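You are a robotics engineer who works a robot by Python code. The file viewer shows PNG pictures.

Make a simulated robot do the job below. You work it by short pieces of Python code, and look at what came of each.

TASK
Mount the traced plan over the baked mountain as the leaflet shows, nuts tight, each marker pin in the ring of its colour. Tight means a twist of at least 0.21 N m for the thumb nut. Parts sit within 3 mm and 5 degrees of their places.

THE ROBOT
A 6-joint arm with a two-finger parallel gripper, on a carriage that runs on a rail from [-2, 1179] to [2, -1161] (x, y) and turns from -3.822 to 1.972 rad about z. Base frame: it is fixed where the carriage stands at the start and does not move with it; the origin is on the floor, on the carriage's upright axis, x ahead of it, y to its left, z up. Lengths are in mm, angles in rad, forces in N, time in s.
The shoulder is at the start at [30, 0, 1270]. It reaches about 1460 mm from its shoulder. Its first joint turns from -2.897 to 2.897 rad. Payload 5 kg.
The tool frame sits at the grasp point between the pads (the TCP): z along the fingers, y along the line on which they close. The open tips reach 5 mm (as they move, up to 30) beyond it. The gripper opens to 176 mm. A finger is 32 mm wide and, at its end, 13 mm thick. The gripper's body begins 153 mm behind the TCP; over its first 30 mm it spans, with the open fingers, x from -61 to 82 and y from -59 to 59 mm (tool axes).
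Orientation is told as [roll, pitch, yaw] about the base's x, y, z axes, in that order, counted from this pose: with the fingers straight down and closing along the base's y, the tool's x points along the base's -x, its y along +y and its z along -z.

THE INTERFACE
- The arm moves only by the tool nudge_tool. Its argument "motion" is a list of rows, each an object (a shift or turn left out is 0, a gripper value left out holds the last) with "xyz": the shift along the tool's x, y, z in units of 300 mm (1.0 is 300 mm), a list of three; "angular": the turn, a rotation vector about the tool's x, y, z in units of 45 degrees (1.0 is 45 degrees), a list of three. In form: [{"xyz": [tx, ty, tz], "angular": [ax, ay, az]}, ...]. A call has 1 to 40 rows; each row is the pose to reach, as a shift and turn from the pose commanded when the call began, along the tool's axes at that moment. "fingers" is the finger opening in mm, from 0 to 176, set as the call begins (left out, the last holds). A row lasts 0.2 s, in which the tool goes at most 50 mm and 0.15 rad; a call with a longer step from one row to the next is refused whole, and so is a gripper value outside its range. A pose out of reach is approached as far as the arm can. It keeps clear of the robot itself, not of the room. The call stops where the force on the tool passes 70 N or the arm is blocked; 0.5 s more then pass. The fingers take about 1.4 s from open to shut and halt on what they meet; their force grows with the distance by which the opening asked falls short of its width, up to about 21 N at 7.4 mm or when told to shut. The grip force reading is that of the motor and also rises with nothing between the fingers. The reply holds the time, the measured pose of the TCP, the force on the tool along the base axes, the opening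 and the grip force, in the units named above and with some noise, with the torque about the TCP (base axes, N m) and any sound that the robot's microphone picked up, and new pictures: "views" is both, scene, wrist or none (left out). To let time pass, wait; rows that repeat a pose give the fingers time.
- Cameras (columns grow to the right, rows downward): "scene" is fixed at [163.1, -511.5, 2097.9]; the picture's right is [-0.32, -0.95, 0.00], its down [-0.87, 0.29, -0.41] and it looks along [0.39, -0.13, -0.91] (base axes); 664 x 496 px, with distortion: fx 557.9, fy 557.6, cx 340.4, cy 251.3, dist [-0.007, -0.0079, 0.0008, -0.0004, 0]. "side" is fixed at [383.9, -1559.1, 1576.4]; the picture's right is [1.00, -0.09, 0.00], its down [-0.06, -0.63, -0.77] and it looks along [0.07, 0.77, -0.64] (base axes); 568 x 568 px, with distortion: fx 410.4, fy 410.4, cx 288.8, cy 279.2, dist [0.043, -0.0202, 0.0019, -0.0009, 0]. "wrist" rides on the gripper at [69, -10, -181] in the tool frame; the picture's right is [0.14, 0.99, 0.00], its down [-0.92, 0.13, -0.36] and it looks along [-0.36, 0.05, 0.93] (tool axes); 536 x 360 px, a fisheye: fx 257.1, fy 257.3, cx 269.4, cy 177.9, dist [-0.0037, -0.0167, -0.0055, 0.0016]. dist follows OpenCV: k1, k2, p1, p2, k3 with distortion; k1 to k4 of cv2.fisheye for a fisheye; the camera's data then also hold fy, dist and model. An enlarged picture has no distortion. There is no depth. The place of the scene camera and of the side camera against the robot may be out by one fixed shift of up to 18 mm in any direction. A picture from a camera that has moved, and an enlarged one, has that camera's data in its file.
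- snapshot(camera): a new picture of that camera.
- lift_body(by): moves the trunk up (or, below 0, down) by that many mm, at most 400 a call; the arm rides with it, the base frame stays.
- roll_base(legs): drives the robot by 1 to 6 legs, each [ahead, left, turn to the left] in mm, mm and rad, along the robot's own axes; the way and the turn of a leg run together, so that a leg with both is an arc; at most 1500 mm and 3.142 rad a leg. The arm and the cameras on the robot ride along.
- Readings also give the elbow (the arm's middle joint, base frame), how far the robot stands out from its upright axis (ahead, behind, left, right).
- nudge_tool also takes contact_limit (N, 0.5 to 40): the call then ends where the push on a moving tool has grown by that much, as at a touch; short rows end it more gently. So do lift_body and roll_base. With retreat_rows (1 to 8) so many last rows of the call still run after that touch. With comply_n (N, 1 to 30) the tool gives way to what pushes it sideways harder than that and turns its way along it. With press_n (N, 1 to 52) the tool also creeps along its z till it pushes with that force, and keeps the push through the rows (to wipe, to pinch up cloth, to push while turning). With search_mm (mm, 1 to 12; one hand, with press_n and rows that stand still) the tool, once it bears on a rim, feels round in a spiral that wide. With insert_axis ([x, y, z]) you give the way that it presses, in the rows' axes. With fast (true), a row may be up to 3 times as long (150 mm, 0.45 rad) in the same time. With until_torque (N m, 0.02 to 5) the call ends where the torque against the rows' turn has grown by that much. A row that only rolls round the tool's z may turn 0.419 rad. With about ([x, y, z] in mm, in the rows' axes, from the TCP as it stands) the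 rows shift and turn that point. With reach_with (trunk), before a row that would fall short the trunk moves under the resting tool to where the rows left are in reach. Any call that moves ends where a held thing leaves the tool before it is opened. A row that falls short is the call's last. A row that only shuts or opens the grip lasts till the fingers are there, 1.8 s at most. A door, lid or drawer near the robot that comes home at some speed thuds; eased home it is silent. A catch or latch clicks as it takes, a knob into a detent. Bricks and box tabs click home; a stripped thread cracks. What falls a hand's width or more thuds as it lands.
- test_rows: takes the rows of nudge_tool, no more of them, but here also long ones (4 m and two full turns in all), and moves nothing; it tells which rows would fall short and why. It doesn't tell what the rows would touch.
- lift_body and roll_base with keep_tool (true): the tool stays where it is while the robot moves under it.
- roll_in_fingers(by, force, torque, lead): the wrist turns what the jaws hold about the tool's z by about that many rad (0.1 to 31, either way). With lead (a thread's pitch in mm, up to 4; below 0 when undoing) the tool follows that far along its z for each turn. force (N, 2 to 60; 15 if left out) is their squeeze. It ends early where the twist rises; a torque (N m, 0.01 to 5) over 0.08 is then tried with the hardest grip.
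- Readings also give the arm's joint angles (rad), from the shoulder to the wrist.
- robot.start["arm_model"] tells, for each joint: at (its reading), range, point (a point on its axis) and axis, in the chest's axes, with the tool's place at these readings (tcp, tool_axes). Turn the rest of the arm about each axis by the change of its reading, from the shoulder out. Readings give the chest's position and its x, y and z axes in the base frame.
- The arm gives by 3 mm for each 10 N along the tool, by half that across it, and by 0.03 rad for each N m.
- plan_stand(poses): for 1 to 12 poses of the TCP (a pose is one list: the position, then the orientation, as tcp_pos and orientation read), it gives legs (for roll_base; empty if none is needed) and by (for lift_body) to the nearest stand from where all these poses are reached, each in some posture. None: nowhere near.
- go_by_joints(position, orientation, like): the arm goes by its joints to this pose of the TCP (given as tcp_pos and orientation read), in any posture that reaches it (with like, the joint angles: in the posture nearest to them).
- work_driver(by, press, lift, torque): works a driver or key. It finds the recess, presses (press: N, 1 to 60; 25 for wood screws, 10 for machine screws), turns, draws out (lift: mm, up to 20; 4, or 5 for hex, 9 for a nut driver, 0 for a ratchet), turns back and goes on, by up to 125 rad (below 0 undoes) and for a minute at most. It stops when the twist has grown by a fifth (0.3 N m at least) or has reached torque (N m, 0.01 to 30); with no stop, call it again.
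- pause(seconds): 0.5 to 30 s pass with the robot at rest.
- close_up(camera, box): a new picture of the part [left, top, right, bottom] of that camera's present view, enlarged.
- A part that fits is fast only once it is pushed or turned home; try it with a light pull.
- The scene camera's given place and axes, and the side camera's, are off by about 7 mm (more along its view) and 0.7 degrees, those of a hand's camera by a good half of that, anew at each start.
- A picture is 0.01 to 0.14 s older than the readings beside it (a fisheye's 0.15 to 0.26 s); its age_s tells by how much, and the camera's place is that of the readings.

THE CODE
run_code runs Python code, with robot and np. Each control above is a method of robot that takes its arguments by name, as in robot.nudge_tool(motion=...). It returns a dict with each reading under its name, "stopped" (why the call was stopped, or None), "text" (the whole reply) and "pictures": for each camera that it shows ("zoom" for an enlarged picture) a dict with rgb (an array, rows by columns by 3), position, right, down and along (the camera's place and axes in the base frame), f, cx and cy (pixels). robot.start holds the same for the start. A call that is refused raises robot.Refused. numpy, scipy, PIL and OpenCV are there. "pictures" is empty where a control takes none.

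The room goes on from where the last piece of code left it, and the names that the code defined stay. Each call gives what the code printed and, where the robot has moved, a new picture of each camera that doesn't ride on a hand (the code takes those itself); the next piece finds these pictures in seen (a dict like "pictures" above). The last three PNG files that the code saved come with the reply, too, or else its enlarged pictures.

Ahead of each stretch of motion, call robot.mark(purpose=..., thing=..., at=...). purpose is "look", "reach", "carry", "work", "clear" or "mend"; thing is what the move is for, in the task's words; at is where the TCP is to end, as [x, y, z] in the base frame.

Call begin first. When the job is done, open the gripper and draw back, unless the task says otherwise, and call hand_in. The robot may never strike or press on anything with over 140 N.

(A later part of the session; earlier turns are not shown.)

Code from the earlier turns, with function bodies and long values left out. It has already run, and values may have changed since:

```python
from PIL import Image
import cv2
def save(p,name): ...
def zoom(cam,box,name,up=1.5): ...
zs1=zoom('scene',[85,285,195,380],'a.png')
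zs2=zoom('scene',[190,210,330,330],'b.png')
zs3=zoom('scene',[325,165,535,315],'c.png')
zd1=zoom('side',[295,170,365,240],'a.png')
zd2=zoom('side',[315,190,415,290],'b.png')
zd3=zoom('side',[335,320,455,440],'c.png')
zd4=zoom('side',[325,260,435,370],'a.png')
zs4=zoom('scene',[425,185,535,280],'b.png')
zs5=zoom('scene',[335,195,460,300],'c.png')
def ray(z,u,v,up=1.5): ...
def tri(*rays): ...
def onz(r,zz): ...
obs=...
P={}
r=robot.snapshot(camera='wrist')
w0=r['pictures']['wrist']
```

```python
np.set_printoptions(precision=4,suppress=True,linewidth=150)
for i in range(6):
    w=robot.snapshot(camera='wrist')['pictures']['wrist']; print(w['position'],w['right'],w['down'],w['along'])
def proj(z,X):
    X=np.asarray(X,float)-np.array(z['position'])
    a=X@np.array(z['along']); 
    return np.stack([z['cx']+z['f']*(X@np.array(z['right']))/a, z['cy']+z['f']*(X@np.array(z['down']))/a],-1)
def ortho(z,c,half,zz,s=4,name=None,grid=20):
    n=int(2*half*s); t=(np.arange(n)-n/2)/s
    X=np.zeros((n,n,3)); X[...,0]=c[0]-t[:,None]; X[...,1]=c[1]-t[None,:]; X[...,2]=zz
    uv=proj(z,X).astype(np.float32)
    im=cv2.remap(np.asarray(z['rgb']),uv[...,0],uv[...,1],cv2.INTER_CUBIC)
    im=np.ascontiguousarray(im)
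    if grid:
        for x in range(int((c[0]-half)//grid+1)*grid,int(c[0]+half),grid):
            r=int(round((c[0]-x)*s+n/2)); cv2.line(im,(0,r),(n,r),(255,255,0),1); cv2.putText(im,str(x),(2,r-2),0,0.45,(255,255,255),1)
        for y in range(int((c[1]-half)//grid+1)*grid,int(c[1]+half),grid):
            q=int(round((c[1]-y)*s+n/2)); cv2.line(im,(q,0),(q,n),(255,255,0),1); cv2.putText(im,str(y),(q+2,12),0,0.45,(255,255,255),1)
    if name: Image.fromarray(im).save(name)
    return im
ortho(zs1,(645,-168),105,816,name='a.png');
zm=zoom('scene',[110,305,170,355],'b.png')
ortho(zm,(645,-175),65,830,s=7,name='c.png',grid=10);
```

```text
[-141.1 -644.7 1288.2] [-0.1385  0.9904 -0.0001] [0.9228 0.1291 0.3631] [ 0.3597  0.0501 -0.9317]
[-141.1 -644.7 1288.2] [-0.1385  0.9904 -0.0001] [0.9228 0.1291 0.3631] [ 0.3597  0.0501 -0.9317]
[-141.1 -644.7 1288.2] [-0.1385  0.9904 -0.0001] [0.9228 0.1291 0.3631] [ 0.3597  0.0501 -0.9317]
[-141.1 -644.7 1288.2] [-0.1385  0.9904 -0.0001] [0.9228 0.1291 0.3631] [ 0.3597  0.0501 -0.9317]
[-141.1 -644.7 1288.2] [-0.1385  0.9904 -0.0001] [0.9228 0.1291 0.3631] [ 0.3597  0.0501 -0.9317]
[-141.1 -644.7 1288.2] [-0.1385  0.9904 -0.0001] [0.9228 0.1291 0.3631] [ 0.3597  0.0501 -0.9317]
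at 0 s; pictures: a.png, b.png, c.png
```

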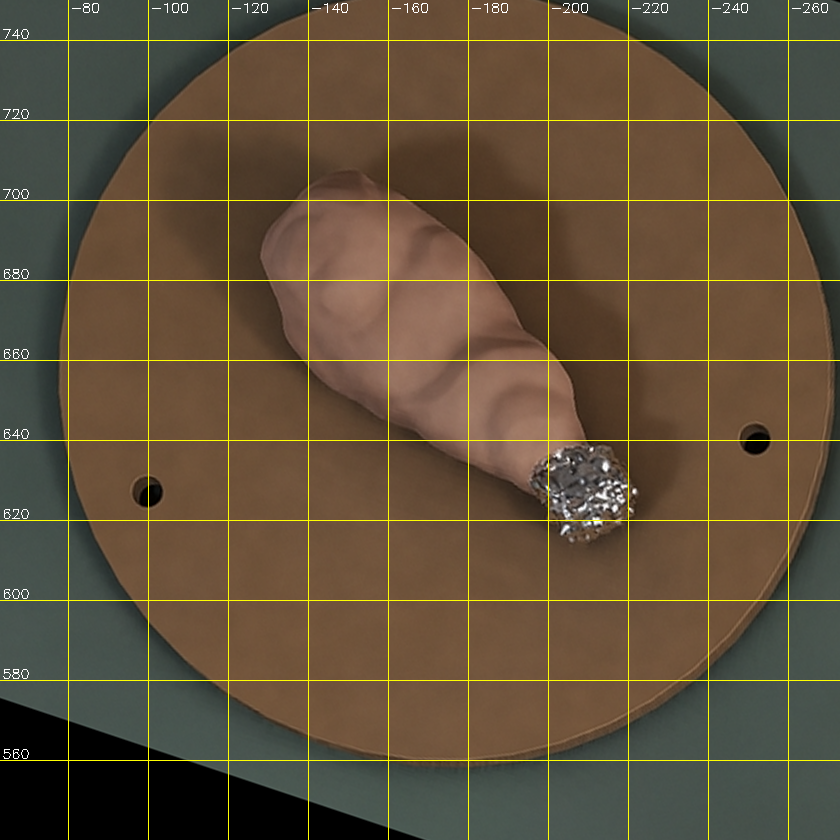

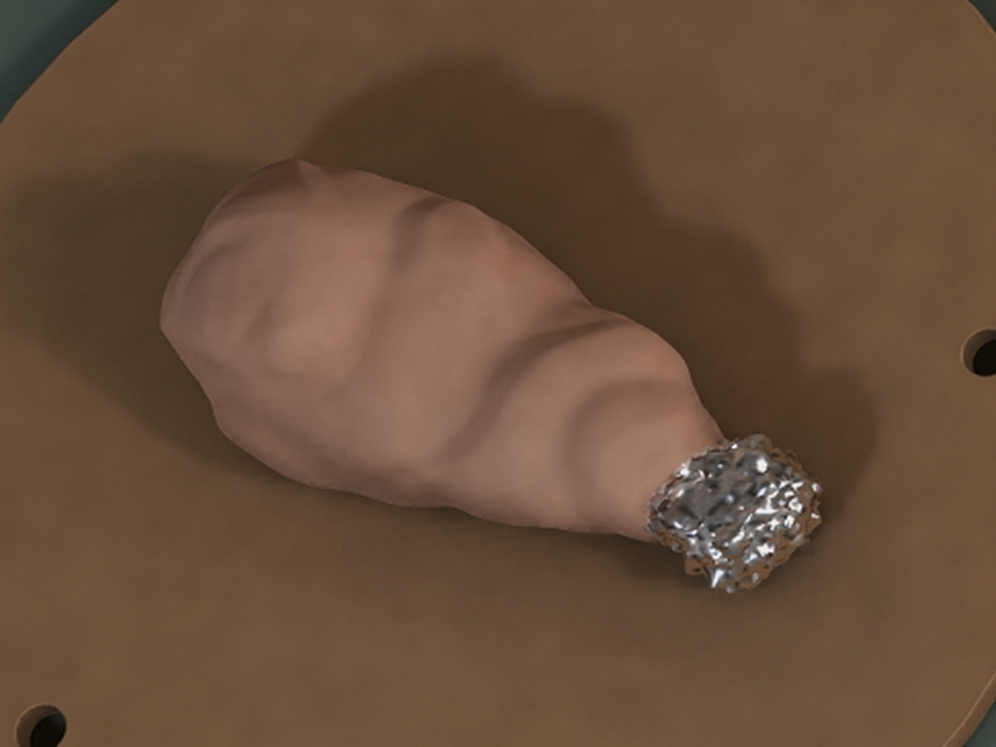

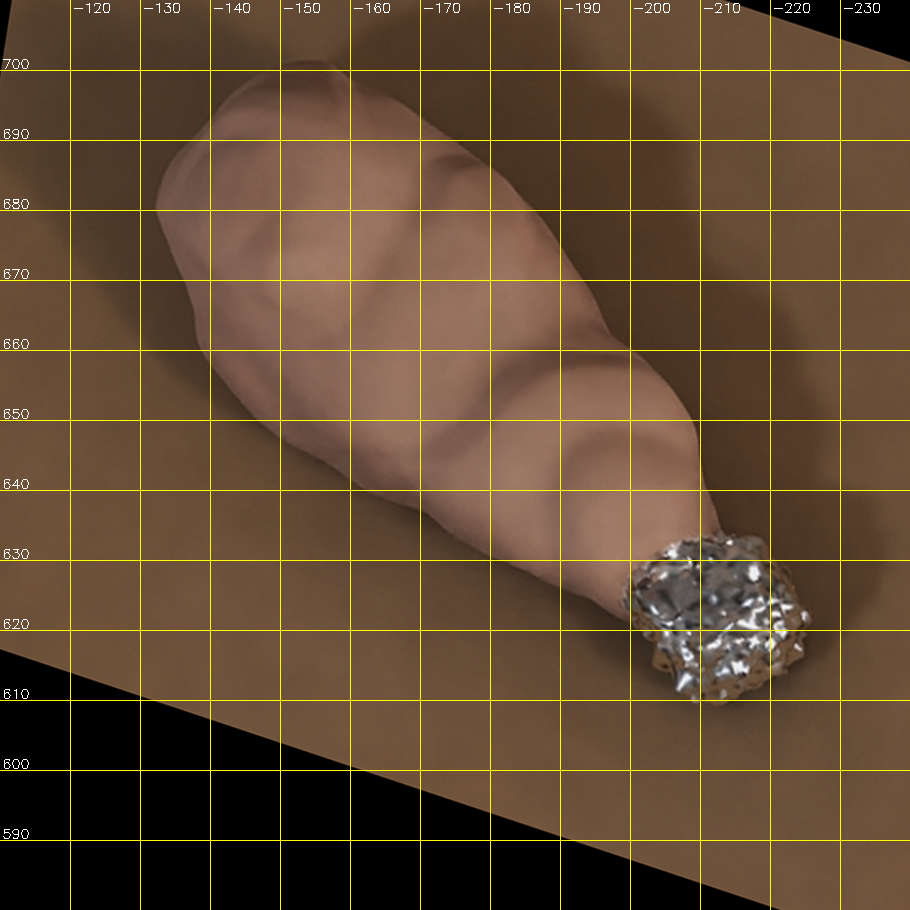

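```python
from scipy.spatial.transform import Rotation as Rot, Slerp
R0=np.diag([-1.,1,-1])
def Rof(o): return Rot.from_euler('xyz',o).as_matrix()@R0
def oof(R): return Rot.from_matrix(R@R0).as_euler('xyz')
def Ryaw(deg): return Rof([0,0,np.radians(deg)])
def camR(z):
    M=np.array([z['right'],z['down'],z['along']],float).T
    U,_,Vt=np.linalg.svd(M); return U@Vt
last=robot.start
LOG=[]
def wsnap(): return robot.snapshot(camera='wrist')['pictures']['wrist']
def logpose(r):
    w=wsnap(); LOG.append((np.array(r['tcp_pos'],float),Rof(r['orientation']),np.array(w['position'],float),camR(w))); return w
logpose(last)
def mount():
    t=np.mean([R.T@(c-p) for p,R,c,C in LOG],0)
    M=Rot.from_matrix([R.T@C for p,R,c,C in LOG]).mean().as_matrix()
    return t,M
print(mount())
def zoom(cam,box,name=None,up=1.5):
    r=robot.close_up(camera=cam,box=[float(b) for b in box]); z=dict(r['pictures']['zoom'])
    z['cam']=cam
    w=wsnap(); z['wpos']=np.array(w['position'],float); z['wR']=camR(w)
    if name:
        im=Image.fromarray(np.asarray(z['rgb']).astype(np.uint8))
        if up!=1: im=im.resize((int(im.width*up),int(im.height*up)),Image.LANCZOS)
        im.save(name)
    return z
wl0=zoom('wrist',[95,130,195,210],'a.png'); wr0=zoom('wrist',[345,160,445,240],'b.png')
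for z in (wl0,wr0): print({k:(v if k!='rgb' else v.shape) for k,v in z.items()})
zg2=zoom('side',[0,130,95,225])
def make_rows(p0,Rs0,wps,blend=40,vmax=46,wmax=0.14,acc=14,vend=4):
    """wps: list of (pos,R or None); corners are rounded, speed is eased in and out"""
    pts=[np.array(p0,float)]+[np.array(w[0],float) for w in wps]
    Rs=[Rs0]
    for w in wps: Rs.append(Rs[-1] if w[1] is None else w[1])
    L=[max(np.linalg.norm(pts[i+1]-pts[i]),Rot.from_matrix(Rs[i].T@Rs[i+1]).magnitude()*vmax/wmax,1e-3) for i in range(len(wps))]
    S=np.r_[0,np.cumsum(L)]
    sl=Slerp(S,Rot.from_matrix(Rs))
    def lin(s): return np.array([np.interp(s,S,[p[k] for p in pts]) for k in range(3)])
    def pos(s):
        for i in range(1,len(pts)-1):
            b=min(blend,L[i-1]/2,L[i]/2)
            if abs(s-S[i])<b:
                t=(s-S[i]+b)/(2*b); return (1-t)**2*lin(S[i]-b)+2*t*(1-t)*pts[i]+t*t*lin(S[i]+b)
        return lin(s)
    ss=np.linspace(0,S[-1],2000)
    v=np.minimum(vmax,np.sqrt(vend**2+2*acc*np.minimum(ss,S[-1]-ss)))
    T=np.r_[0,np.cumsum(np.diff(ss)/((v[1:]+v[:-1])/2))]
    n=max(1,int(np.ceil(T[-1])))
    out=[]
    for k in range(1,n+1):
        s=min(np.interp(k*T[-1]/n,T,ss),S[-1]); out.append((pos(s),sl(s).as_matrix()))
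    return out
def to_rows(p0,Rc,poses):
    rows=[];prev=np.zeros(3)
    for p,R in poses:
        rv=Rot.from_matrix(Rc.T@R).as_rotvec(); a=np.linalg.norm(rv)
        if a>1e-6:
            alt=rv*(a-2*np.pi)/a
            if np.linalg.norm(alt-prev)<np.linalg.norm(rv-prev): rv=alt
        prev=rv
        rows.append({'xyz':[float(x) for x in Rc.T@(p-p0)/300],'angular':[float(x) for x in rv/(np.pi/4)]})
    return rows
p0=np.array(last['tcp_pos']);Rc=Rof(last['orientation'])
ps=make_rows(p0,Rc,[((662,-170,1000),Ryaw(45))]); print(len(ps))
print(robot.test_rows(motion=to_rows(p0,Rc,ps))['text'])
```

```text
(array([  68.5   ,   -9.4805, -180.4906]), array([[ 0.1385, -0.9228, -0.3597],
       [ 0.9904,  0.1287,  0.0511],
       [-0.0008, -0.3633,  0.9317]]))
{'position': array([-141.1, -644.7, 1288.2]), 'right': array([-0.1385,  0.9904, -0.0001]), 'down': array([0.9228, 0.1291, 0.3631]), 'along': array([ 0.3597,  0.0501, -0.9317]), 'f': 1015.5, 'cx': 838.2, 'cy': 306.4, 'age_s': 0.238, 'rgb': (536, 536, 3), 'cam': 'wrist', 'wpos': array([-141.1, -644.7, 1288.2]), 'wR': array([[-0.1385,  0.9228,  0.3597],
       [ 0.9904,  0.1291,  0.0501],
       [-0.0002,  0.3631, -0.9317]])}
{'position': array([-141.1, -644.7, 1288.2]), 'right': array([-0.1385,  0.9904, -0.0001]), 'down': array([0.9228, 0.1291, 0.3631]), 'along': array([ 0.3597,  0.0501, -0.9317]), 'f': 993.0, 'cx': -301.5, 'cy': 161.3, 'age_s': 0.238, 'rgb': (536, 536, 3), 'cam': 'wrist', 'wpos': array([-141.1, -644.7, 1288.2]), 'wR': array([[-0.1385,  0.9228,  0.3597],
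       [ 0.9904,  0.1291,  0.0501],
       [-0.0002,  0.3631, -0.9317]])}
22
every row is in reach
at 0 s; pictures: scene, side, a.png, b.png
```

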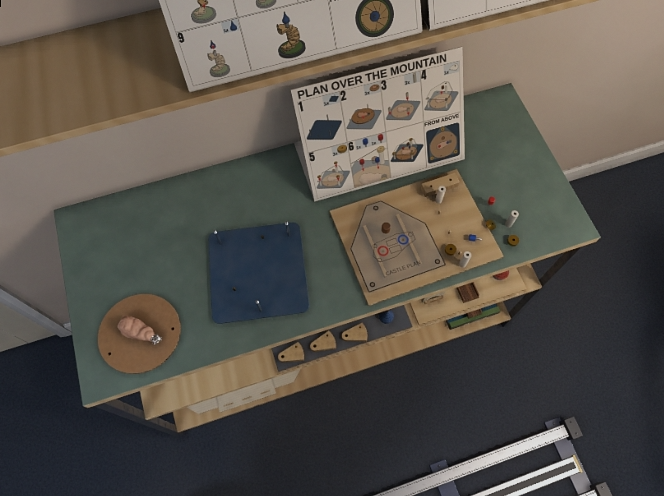

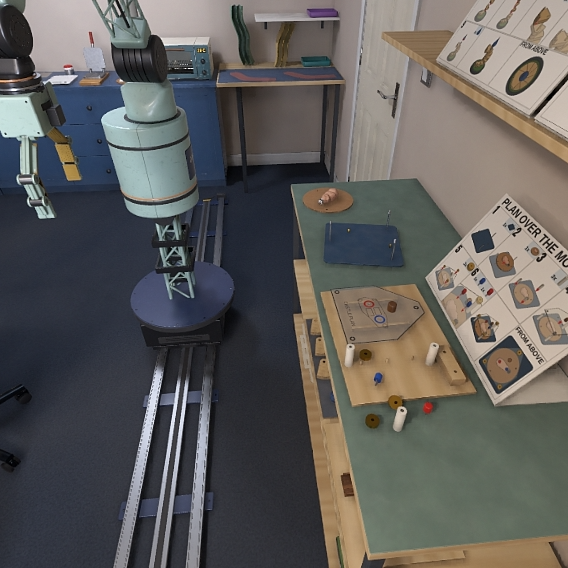

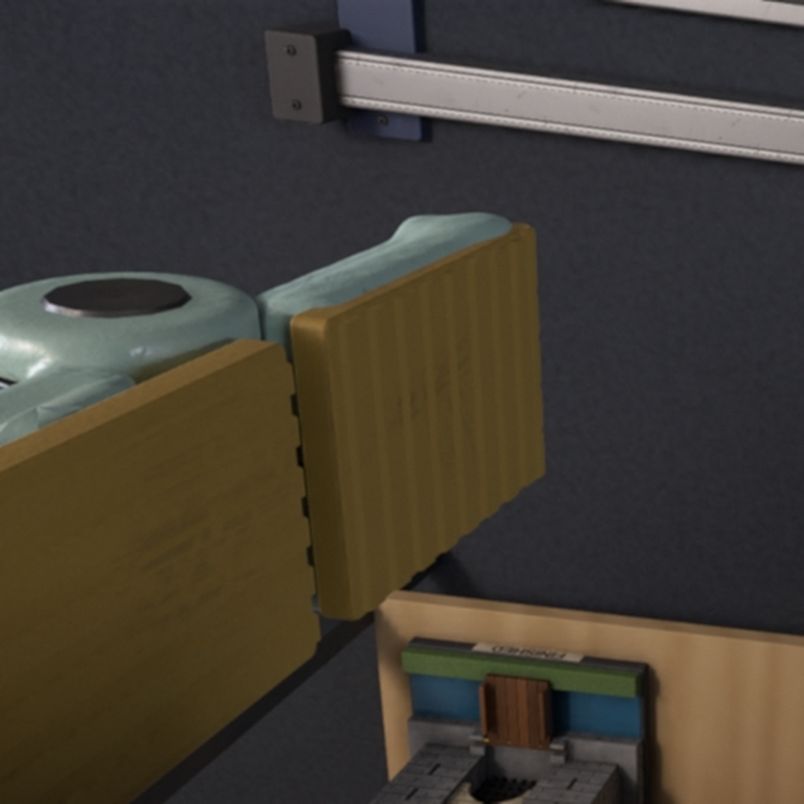

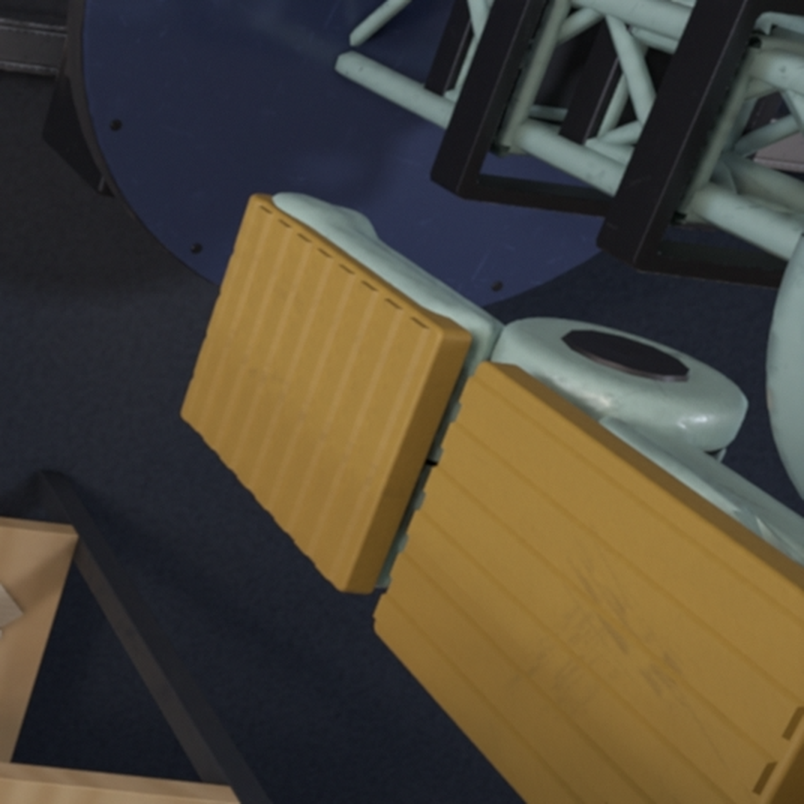

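```python
np.set_printoptions(precision=2,suppress=True,linewidth=150)
def pose():
    w=wsnap(); t,M=mount(); R=camR(w)@M.T
    return np.array(w['position'],float)-R@t,R
def show(r):
    print('t',r['clock'],'pos',np.array(r['tcp_pos']),'rpy',np.degrees(r['orientation']),'F',np.array(r['contact_force']),'M',np.array(r['moment']),'w',r['grip_width'],'gf',r['gripper_force'],'stop',r['stopped'])
    std=('clock','tcp_pos','orientation','contact_force','moment','grip_width','gripper_force','joint angles','elbow','trunk travel','robot x','stands out','chest')
    ex=[l for l in r['text'].split('\n') if not l.startswith(std)]
    print('  q',np.array(r['joint angles']),ex)
def done(r):
    global last
    last=r; logpose(r); show(r); return r
def go(wps,fingers=None,blend=40,vmax=46,wmax=0.14,acc=14,vend=4,hold=0,**kw):
    p0,Rc=pose()
    ps=make_rows(p0,Rc,wps,blend,vmax,wmax,acc,vend); ps+= [ps[-1]]*hold
    assert len(ps)<=40,len(ps)
    if fingers is not None: kw['fingers']=float(fingers)
    return done(robot.nudge_tool(motion=to_rows(p0,Rc,ps),**kw))
def mark(purpose,thing,at): robot.mark(purpose=purpose,thing=thing,at=[float(x) for x in at])
mark('reach','baked mountain',[662,-170,850])
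go([((662,-170,1000),Ryaw(45))],fingers=80)
print(pose())
w=wsnap(); Image.fromarray(w['rgb']).resize((1072,720),Image.LANCZOS).save('a.png')
```

```text
t 4.9 pos [ 659.9 -171.2  999.4] rpy [ 0.11  0.17 44.86] F [-0.3  0.1  0.6] M [-0.06 -0.01 -0.01] w 79.6 gf 0.1 stop None
  q [ 0.26  0.67  0.    2.09 -0.01  0.39 -1.04] ["joints allow a turn about the tool's z of: [4.014, -1.92]"]
(array([ 661.29, -170.47,  999.71]), array([[-0.71, -0.7 , -0.  ],
       [-0.7 ,  0.71, -0.  ],
       [ 0.  ,  0.  , -1.  ]]))
at 5 s; pictures: scene, side, a.png
```

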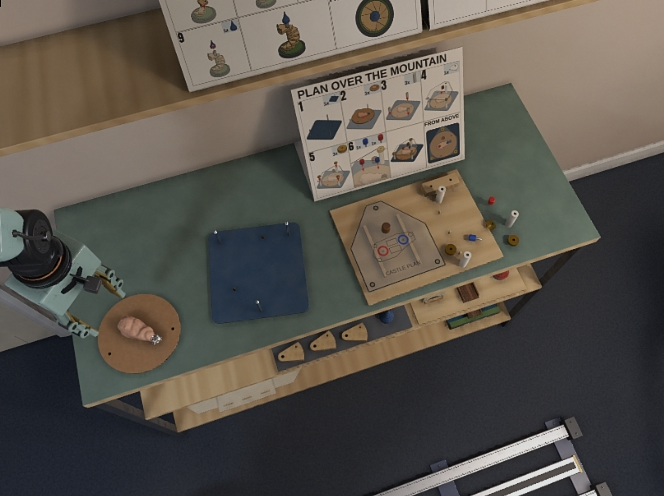

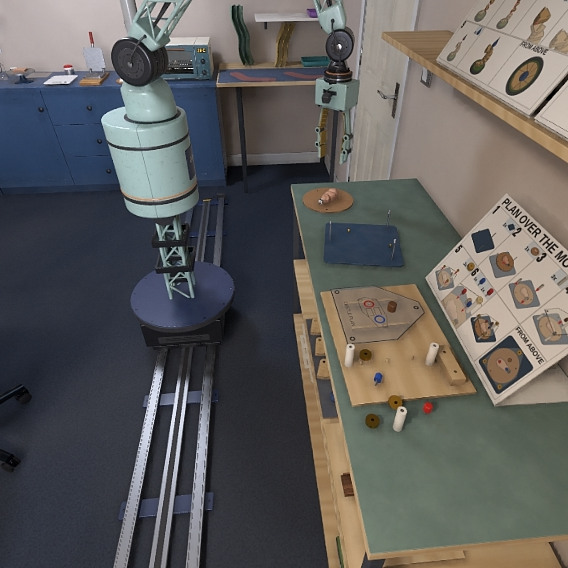

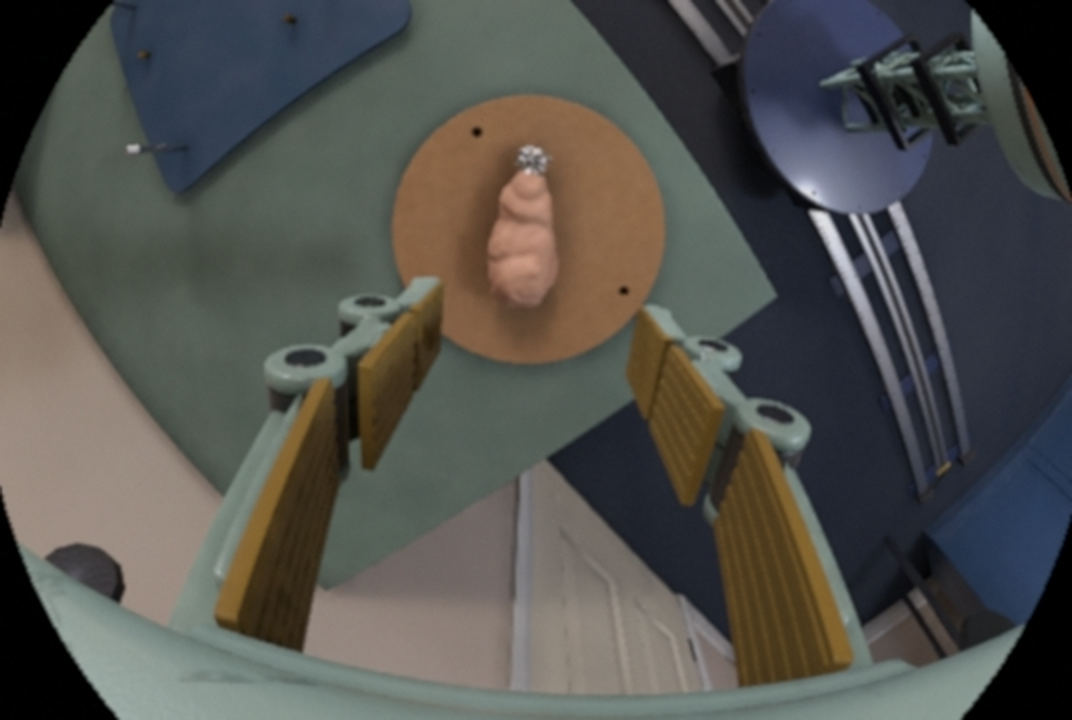

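```python
for p,R,c,C in LOG: print(R.T@(c-p),np.degrees(Rot.from_matrix(R.T@C).as_rotvec()))
print(wsnap()['position'],LOG[-1][2]); print(last['text'])
w1a=zoom('wrist',[190,40,340,190],'a.png')
w1b=zoom('wrist',[190,120,370,240],'b.png')
w1c=zoom('wrist',[55,0,165,100],'c.png')
```

```text
[  68.5    -9.48 -180.49] [-17.55 -15.2   81.03]
[  65.57   -9.98 -181.12] [-17.47 -15.3   81.11]
[ 621.1 -224.4 1180.7] [ 621.1 -224.4 1180.7]
clock: 4.9
tcp_pos: [659.9, -171.2, 999.4]
orientation: [0.002, 0.003, 0.783]
contact_force: [-0.3, 0.1, 0.6]
moment: [-0.06, -0.01, -0.01]
grip_width: 79.6
gripper_force: 0.1
joint angles: [0.262, 0.667, 0.0, 2.093, -0.005, 0.386, -1.038]
elbow: [452.5, -111.9, 1754.0]
joints allow a turn about the tool's z of: [4.014, -1.92]
trunk travel left (down, up): [-237.0, 113.0]
robot x, y, heading: [1.0, 0.4, 0.002]
stands out: [732.0, 247.0, 1409.0, 1392.0]
chest position: [-0.9, 0.0, 1270.4]
chest axes: [[1.0, 0.0, 0.0001], [0.0, 1.0, 0.0], [-0.0001, 0.0, 1.0]]
at 5 s; pictures: a.png, b.png, c.png
```

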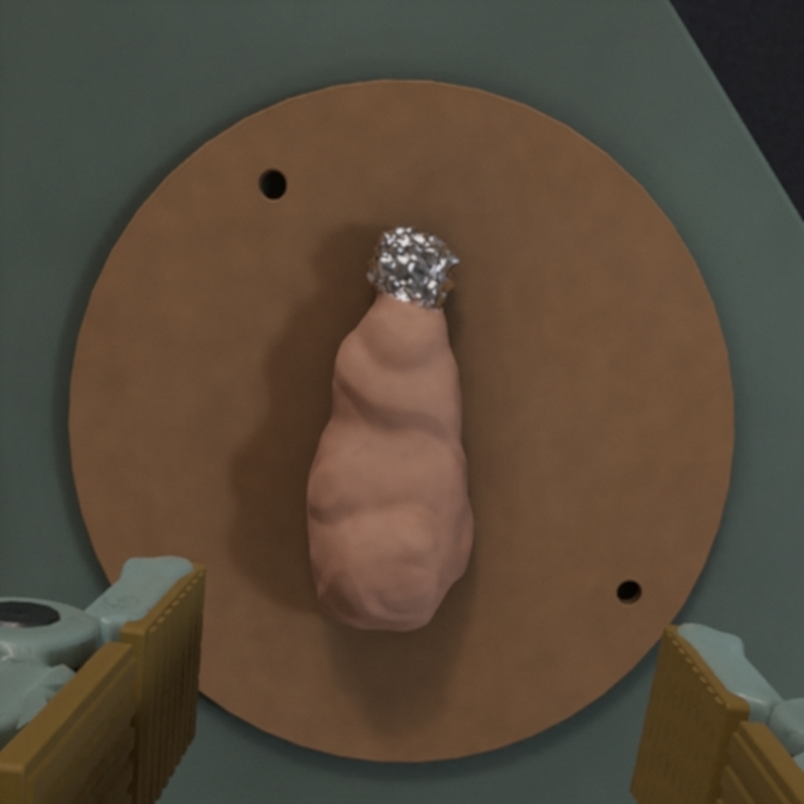

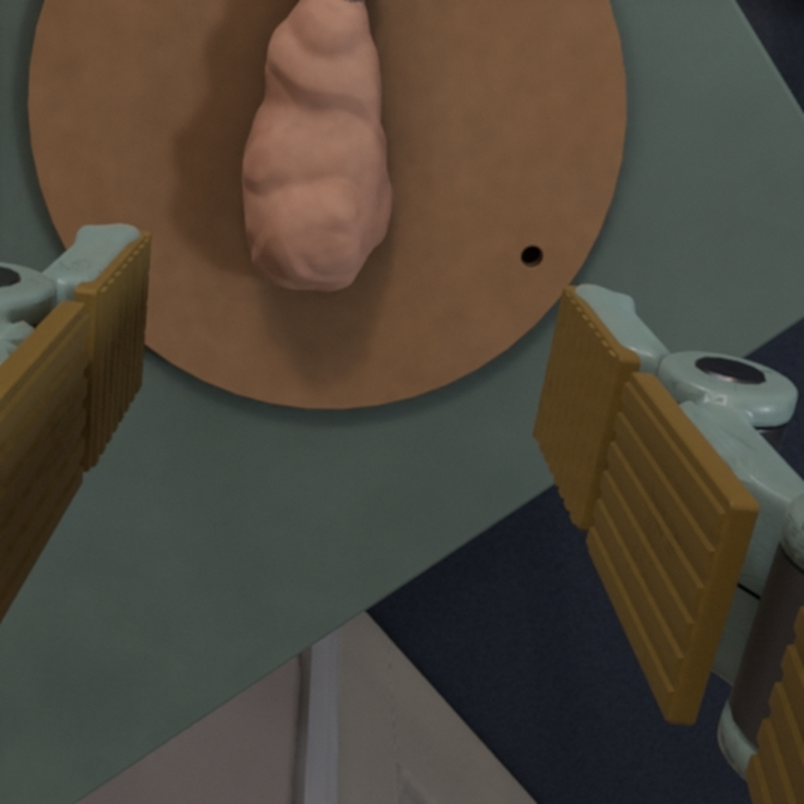

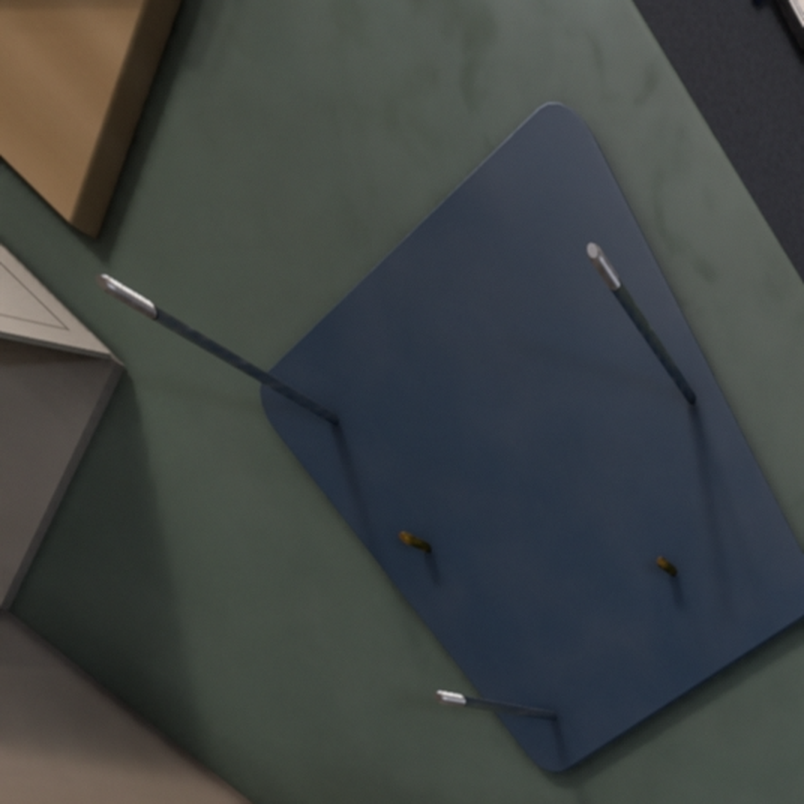

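```python
s1g=zoom('scene',[35,260,145,345],'a.png')
d1g=zoom('side',[290,75,385,170],'b.png')
```

```text
at 5 s; pictures: a.png, b.png
```

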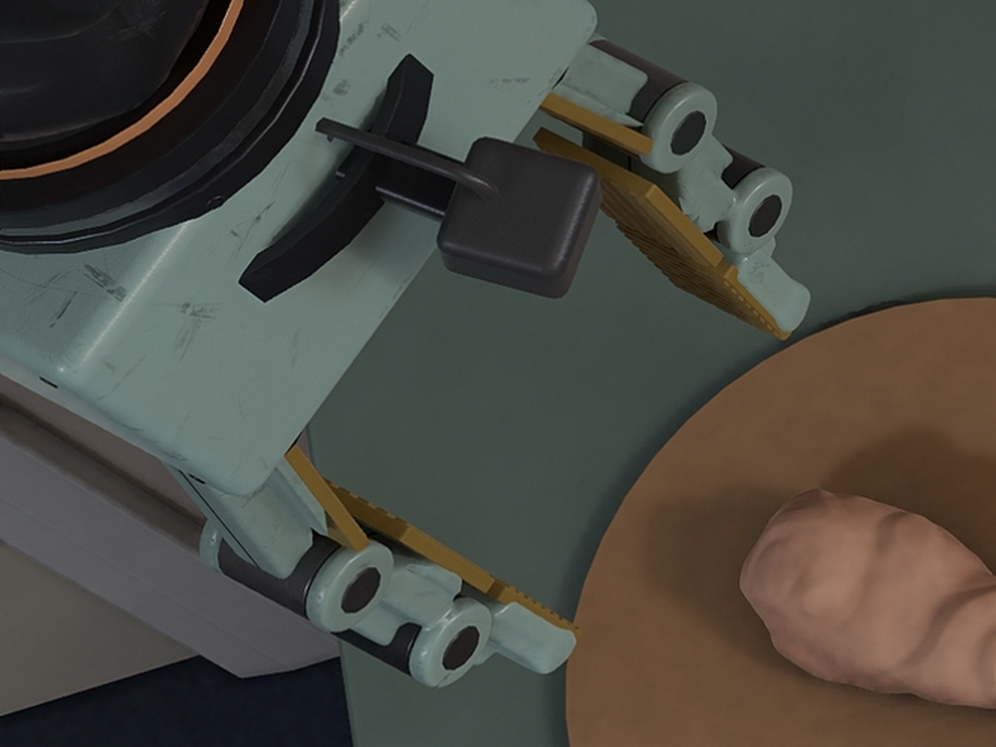

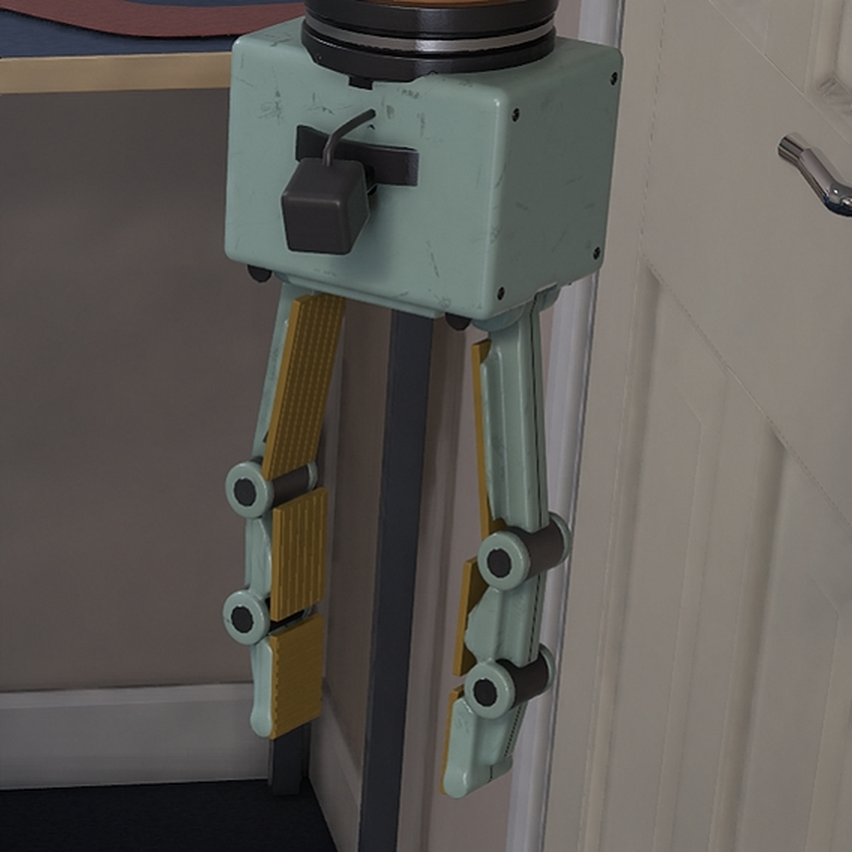

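```python
from scipy.optimize import least_squares
az=np.radians(8);ti=np.radians(21.3)
_r=np.array([np.sin(az),np.cos(az),0]); _a=np.array([-np.cos(az)*np.sin(ti),np.sin(az)*np.sin(ti),np.cos(ti)])
MT=np.array([68.7,-9.65,-180.7]); MM=np.array([_r,np.cross(_a,_r),_a]).T
def mount(): return MT,MM
def toolpose(z):
    R=z['wR']@MM.T; return z['wpos']-R@MT,R
for z in (zs1,zs2,zs3,zs4,zs5,zm): z['cam']='scene'
for z in (zd1,zd2,zd3,zd4): z['cam']='side'
OBS=[]  # (z,u,v,name,sigma px,up)
def add(z,name,u,v,s=1.5,up=1.5): OBS.append((z,(u+0.5)/up-0.5,(v+0.5)/up-0.5,name,s/up))
for k,o in obs.items():
    for z,u,v in o: add(z,k,u,v,4 if (k in('foil','redtip','bluebase','knobtop','redtop','bluetip') or 'bot' in k) else 2 if 'rod' in k else 1.2)
# finger features: ('F',opening key,side,kind,near)
def F(key,side,kind,near): return ('F',key,side,kind,near)
FW={'o176':176,'o80':80}
for z,key,lst in [(wl0,'o176',[(-1,'tip',1,535,227),(-1,'tip',-1,546,473),(-1,'k1',1,117,297)]),
 (wr0,'o176',[(1,'tip',1,250,197),(1,'tip',-1,180,414),(1,'k1',1,625,355)]),
 (zg2,'o176',[(1,'tip',1,598,452),(1,'tip',-1,718,449),(1,'k1',-1,687,272),(1,'k2',-1,628,92),(-1,'k1',-1,414,637),(-1,'k2',-1,329,440)]),
 (w1b,'o80',[(-1,'tip',1,151,235),(1,'tip',1,564,290),(1,'tip',-1,533,433),(1,'k1',1,730,370)]),
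 (s1g,'o80',[(-1,'k2',1,688,132),(-1,'k1',1,765,216),(1,'k2',1,361,590),(1,'k1',1,460,648),(-1,'tip',1,785,339),(1,'tip',1,577,627)]),
 (d1g,'o80',[(1,'k2',1,244,492),(1,'k1',1,242,619),(-1,'k2',1,498,563),(-1,'k1',1,485,692),(1,'tip',1,273,739),(1,'tip',-1,320,718)])]:
    for s_,kind,near,u,v in lst: add(z,F(key,s_,kind,near),u,v,2.5 if kind=='tip' else 1.5)
add(w1a,'dh2',272,184);add(w1a,'dh1',629,592);add(w1a,'foil',413,268,4)
add(w1c,'rodAtop',593,249,2.5);add(w1c,'rodCtop',103,281,3);add(w1c,'rodBtop',439,695,2.5)
CAL={c:np.zeros(6) for c in('scene','side','wrist')}
def truecam(z,cal=None):
    d=(cal or CAL)[z['cam']]
    if '_C' not in z: z['_C']=camR(z)
    C=z['_C']
    return np.array(z['position'],float)+C@d[:3], C@Rot.from_rotvec(d[3:]).as_matrix()
def cproj(z,X,cal=None):
    o,C=truecam(z,cal); Y=(np.asarray(X,float)-o)@C
    return np.stack([z['cx']+z['f']*Y[...,0]/Y[...,2],z['cy']+z['f']*Y[...,1]/Y[...,2]],-1)
def ray(z,u,v,up=1.5):
    u=(u+0.5)/up-0.5; v=(v+0.5)/up-0.5
    o,C=truecam(z); d=C@np.array([(u-z['cx'])/z['f'],(v-z['cy'])/z['f'],1]); return o,d/np.linalg.norm(d)
proj=cproj
FG={}
def BA(verbose=True,thr=2.0):
    names=sorted({o[3] for o in OBS if isinstance(o[3],str)}); keys=sorted(FW)
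    for n in names:
        if n not in P: P[n]=tri(*[ray(o[0],o[1],o[2],1) for o in OBS if o[3]==n])[0]
    x0=np.r_[CAL['scene'],CAL['side'],CAL['wrist'],[16,18,12,-42,18,12,-85],np.ravel([FG.get(k,[FW[k]/2,20]) for k in keys]),np.ravel([P[n] for n in names])]
    def un(x):
        cal={'scene':x[:6],'side':x[6:12],'wrist':x[12:18]}; g=x[18:25]
        fk={k:x[25+2*i:27+2*i] for i,k in enumerate(keys)}; b=25+2*len(keys)
        return cal,g,fk,{n:x[b+3*i:b+3*i+3] for i,n in enumerate(names)}
    def res(x):
        cal,g,fk,pt=un(x); out=[]; cc={}
        for z,u,v,n,s in OBS:
            if isinstance(n,str): X=pt[n]
            else:
                _,k,sd,kind,near=n; h,zt=fk[k]
                T={'tip':(g[0],0,0),'k1':g[1:4],'k2':g[4:7]}[kind]
                p,R=toolpose(z); X=p+R@np.array([near*T[0],sd*(h+T[1]),zt+T[2]])
            if id(z) not in cc: cc[id(z)]=truecam(z,cal)
            o,C=cc[id(z)]; Y=(X-o)@C
            out+=[(z['cx']+z['f']*Y[0]/Y[2]-u)/s,(z['cy']+z['f']*Y[1]/Y[2]-v)/s]
        for c,st,sr in(('scene',15,0.012),('side',15,0.012),('wrist',3,0.006)): out+=list(cal[c][:3]/st)+list(cal[c][3:]/sr)
        out+=[(g[0]-16)/0.7,(fk['o176'][1]-5)/0.7]+[(fk[k][0]-FW[k]/2)/0.5 for k in keys]
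        return np.array(out)
    s=least_squares(res,x0,loss='soft_l1',f_scale=2,x_scale='jac')
    cal,g,fk,pt=un(s.x); CAL.update(cal); P.update(pt); FG.update(fk); FG['g']=g
    rr=res(s.x); cov=np.linalg.inv(s.jac.T@s.jac); sd=np.sqrt(np.diag(cov))
    print('rms',np.sqrt(np.mean(rr**2)))
    for i,c in enumerate(cal): print(c,cal[c][:3],np.degrees(cal[c][3:]),'+-',sd[6*i:6*i+3],np.degrees(sd[6*i+3:6*i+6]))
    print(g,fk)
    for i,o in enumerate(OBS):
        if np.abs(rr[2*i:2*i+2]).max()>thr: print('  big',i,o[0]['cam'],o[3],rr[2*i:2*i+2])
    if verbose:
        S=un(sd)[3]
        for n in names: print(n,pt[n],S[n])
BA()
print(pose())
```

```text
rms 0.502168500221567
scene [ 3.57 -5.34  9.37] [-0.15  0.31 -0.04] +- [3.95 2.92 1.96] [0.12 0.17 0.11]
side [ 1.58  8.55 -3.62] [ 0.28 -0.08  0.25] +- [2.58 1.95 1.21] [0.08 0.1  0.06]
wrist [-1.06  2.1   7.68] [0.84 0.36 0.5 ] +- [0.69 0.62 0.92] [0.17 0.18 0.05]
[ 15.61  16.55  17.73 -44.89  16.68  18.94 -95.33] {'o176': array([88.08,  4.77]), 'o80': array([40.32, 29.54])}
  big 77 scene ('F', 'o80', 1, 'tip', 1) [2.02 1.92]
blue_ring [ 672.75 -856.96  843.34] [1.07 1.02 1.57]
bluebase [  621.14 -1032.39   836.16] [1.63 1.49 2.46]
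bluetip [  614.5  -1045.37   836.17] [1.64 1.49 2.47]
boardc [  557.39 -1080.79   826.4 ] [1.36 1.21 1.9 ]
dh1 [ 623.51 -117.67  823.57] [0.5  0.68 1.34]
dh2 [ 636.34 -267.37  823.66] [0.43 0.51 1.19]
foil [ 619.78 -227.85  833.46] [0.77 0.88 1.77]
knobtop [ 711.83 -825.06  863.04] [1.53 1.49 2.32]
nut1 [ 613.07 -960.09  840.35] [1.2  1.11 1.68]
nut2 [  589.06 -1121.81   832.54] [1.45 1.2  1.99]
nut3 [  645.67 -1088.78   835.16] [1.43 1.15 1.94]
peg1bot [ 682.96 -428.51  826.05] [1.41 1.69 2.45]
peg2bot [ 794.38 -529.18  826.59] [1.55 1.71 2.46]
phA [ 777.02 -822.85  843.08] [1.09 0.96 1.6 ]
phB [ 591.57 -914.59  843.67] [1.11 1.1  1.6 ]
phC [ 585.37 -744.32  843.15] [0.87 0.99 1.4 ]
red_ring [ 659.55 -799.    843.43] [0.98 0.98 1.5 ]
redtip [  703.87 -1111.53   817.49] [1.82 1.45 2.65]
redtop [  703.53 -1110.56   850.58] [1.81 1.43 2.57]
rodAbot [ 611.97 -474.26  825.96] [1.32 1.66 2.38]
rodAtop [ 611.73 -474.89  899.85] [0.63 0.78 1.22]
rodBbot [ 813.37 -426.08  826.23] [1.59 1.76 2.54]
rodBtop [ 812.65 -425.21  899.62] [0.76 0.74 1.4 ]
rodCbot [ 782.17 -593.32  826.09] [1.54 1.69 2.44]
rodCtop [ 781.41 -592.59  900.01] [0.82 0.86 1.41]
sp1top [ 570.5  -975.43  885.57] [1.21 1.14 1.65]
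sp2top [ 754.71 -988.11  885.17] [1.34 1.03 1.77]
sp3top [  637.69 -1134.43   877.38] [1.51 1.15 1.98]
(array([ 662.62, -169.42,  999.82]), array([[-0.71, -0.7 , -0.  ],
       [-0.7 ,  0.71, -0.  ],
       [ 0.  ,  0.  , -1.  ]]))
at 5 s; pictures: none, as the robot has not moved
```

```python
ortho(w1a,(655,-190),70,833,s=6,name='a.png',grid=10)
zm2=zoom('side',[312,180,346,214],'b.png')
print(tri(ray(w1a,400,545),ray(zm,305,320)))
e=[onz(ray(w1a,u,v),823.6) for u,v in [(400,79),(68,420),(735,430),(400,762)]]
A=np.array([[2*p[0],2*p[1],1] for p in e]);b=np.array([p[0]**2+p[1]**2 for p in e]);c=np.linalg.lstsq(A,b,rcond=None)[0];print(c[:2],np.sqrt(c[2]+c[0]**2+c[1]**2))
```

```text
(array([ 666.41, -173.62,  845.71]), [0.25, 0.25])
[ 652.42 -190.98] 95.04098294257768
at 5 s; pictures: a.png, b.png
```

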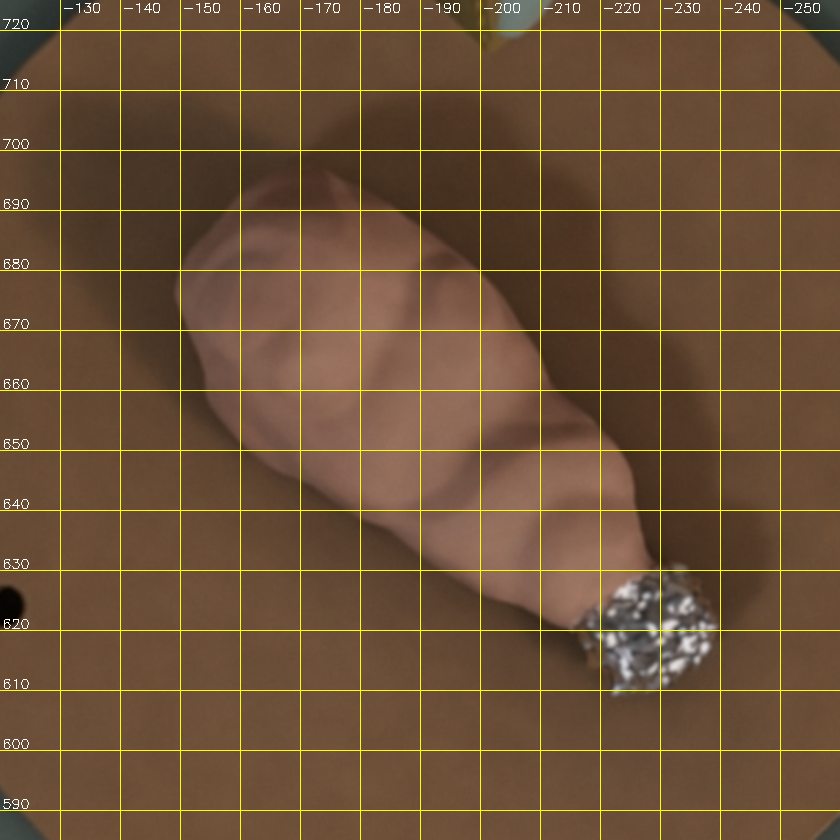

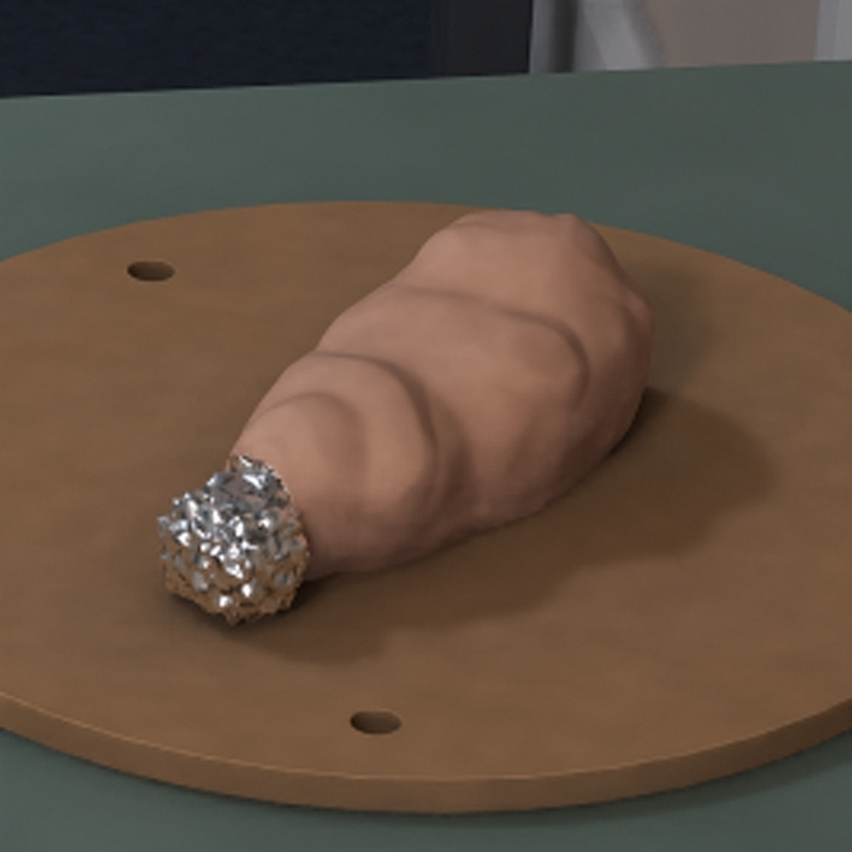

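```python
mark('reach','baked mountain',[658,-185,858])
go([((658,-185,910),Ryaw(49)),((658,-185,860),None)])
print(pose()[0],np.degrees(oof(pose()[1])))
w=wsnap(); Image.fromarray(w['rgb']).resize((1072,720),Image.LANCZOS).save('a.png')
def fishpx(X):
    w=dict(wsnap()); w['cam']='wrist'; o,C=truecam(w); Y=(np.asarray(X,float)-o)@C
    r=np.hypot(Y[0],Y[1]); th=np.arctan2(r,Y[2]); k=[-0.0037,-0.0167,-0.0055,0.0016]
    td=th*(1+k[0]*th**2+k[1]*th**4+k[2]*th**6+k[3]*th**8)
    return np.array([269.4+257.1*td*Y[0]/r,177.9+257.3*td*Y[1]/r])
SIZE={'wrist':(536,360),'scene':(664,496),'side':(568,568)}
def fullpx(cam,X):
    if cam=='wrist': return fishpx(X)
    z=dict(robot.start['pictures'][cam]); z['cam']=cam; return cproj(z,X)
def look(cam,X,half=None,name=None,up=1.5):
    W,H=SIZE[cam]; half=half or W/12; u,v=fullpx(cam,X); hv=half*(0.75 if cam=='scene' else 1)
    u=np.clip(u,half,W-half); v=np.clip(v,hv,H-hv)
    return zoom(cam,[u-half,v-hv,u+half,v+hv],name,up)
def sheet(items,name,mm=12,n=240,cols=4):
    """items: (label,z,X). Crops round the predicted place of X; a cross marks the prediction."""
    global SH
    SH=[]; rows=(len(items)+cols-1)//cols; im=np.zeros((rows*n,min(cols,len(items))*n,3),np.uint8)
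    for i,(lab,z,X) in enumerate(items):
        uv=cproj(z,X); o,C=truecam(z); d=((np.asarray(X)-o)@C)[2]; k=n/(2*mm*z['f']/d)
        A=np.array([[1/k,0,uv[0]-n/2/k],[0,1/k,uv[1]-n/2/k]])
        c=cv2.warpAffine(np.asarray(z['rgb']),A,(n,n),flags=cv2.INTER_CUBIC|cv2.WARP_INVERSE_MAP)
        c=(255*(c/255.)**0.7).astype(np.uint8); h=n//2
        cv2.line(c,(h-5,h),(h+5,h),(0,255,0),1); cv2.line(c,(h,h-5),(h,h+5),(0,255,0),1); cv2.putText(c,f'{i} {lab} {z["cam"]}',(3,13),0,0.45,(255,255,0),1)
        im[i//cols*n:(i//cols+1)*n,i%cols*n:(i%cols+1)*n]=c; SH.append((lab,z,uv,k,i%cols*n+h,i//cols*n+h))
    Image.fromarray(im).save(name); return SH
def shuv(i,u,v,S=None):
    lab,z,uv,k,cu,cv_=(S or SH)[i]; return z,uv[0]+(u-cu)/k,uv[1]+(v-cv_)/k
items=[(n,look(c,P[n]),P[n]) for n in('dh1','dh2') for c in('wrist','scene','side')]
items=items[:3]+[('dh1',w1a,P['dh1'])]+items[3:]+[('dh2',w1a,P['dh2'])]
sheet(items,'b.png');
d2g=look('side',[658,-185,880],30,'c.png')
```

```text
t 6.6 pos [ 658.5 -185.   859.6] rpy [ 0.11 -0.17 49.39] F [-0.4  0.2  1.6] M [-0.03 -0.01  0.02] w 79.6 gf 0.0 stop None
  q [ 0.29  0.88  0.    2.09  0.01  0.17 -1.16] ["joints allow a turn about the tool's z of: [4.189, -1.92]"]
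[ 656.87 -185.52  859.93] [ 0.05 -0.02 49.23]
at 7 s; pictures: scene, side, a.png, b.png, c.png
```

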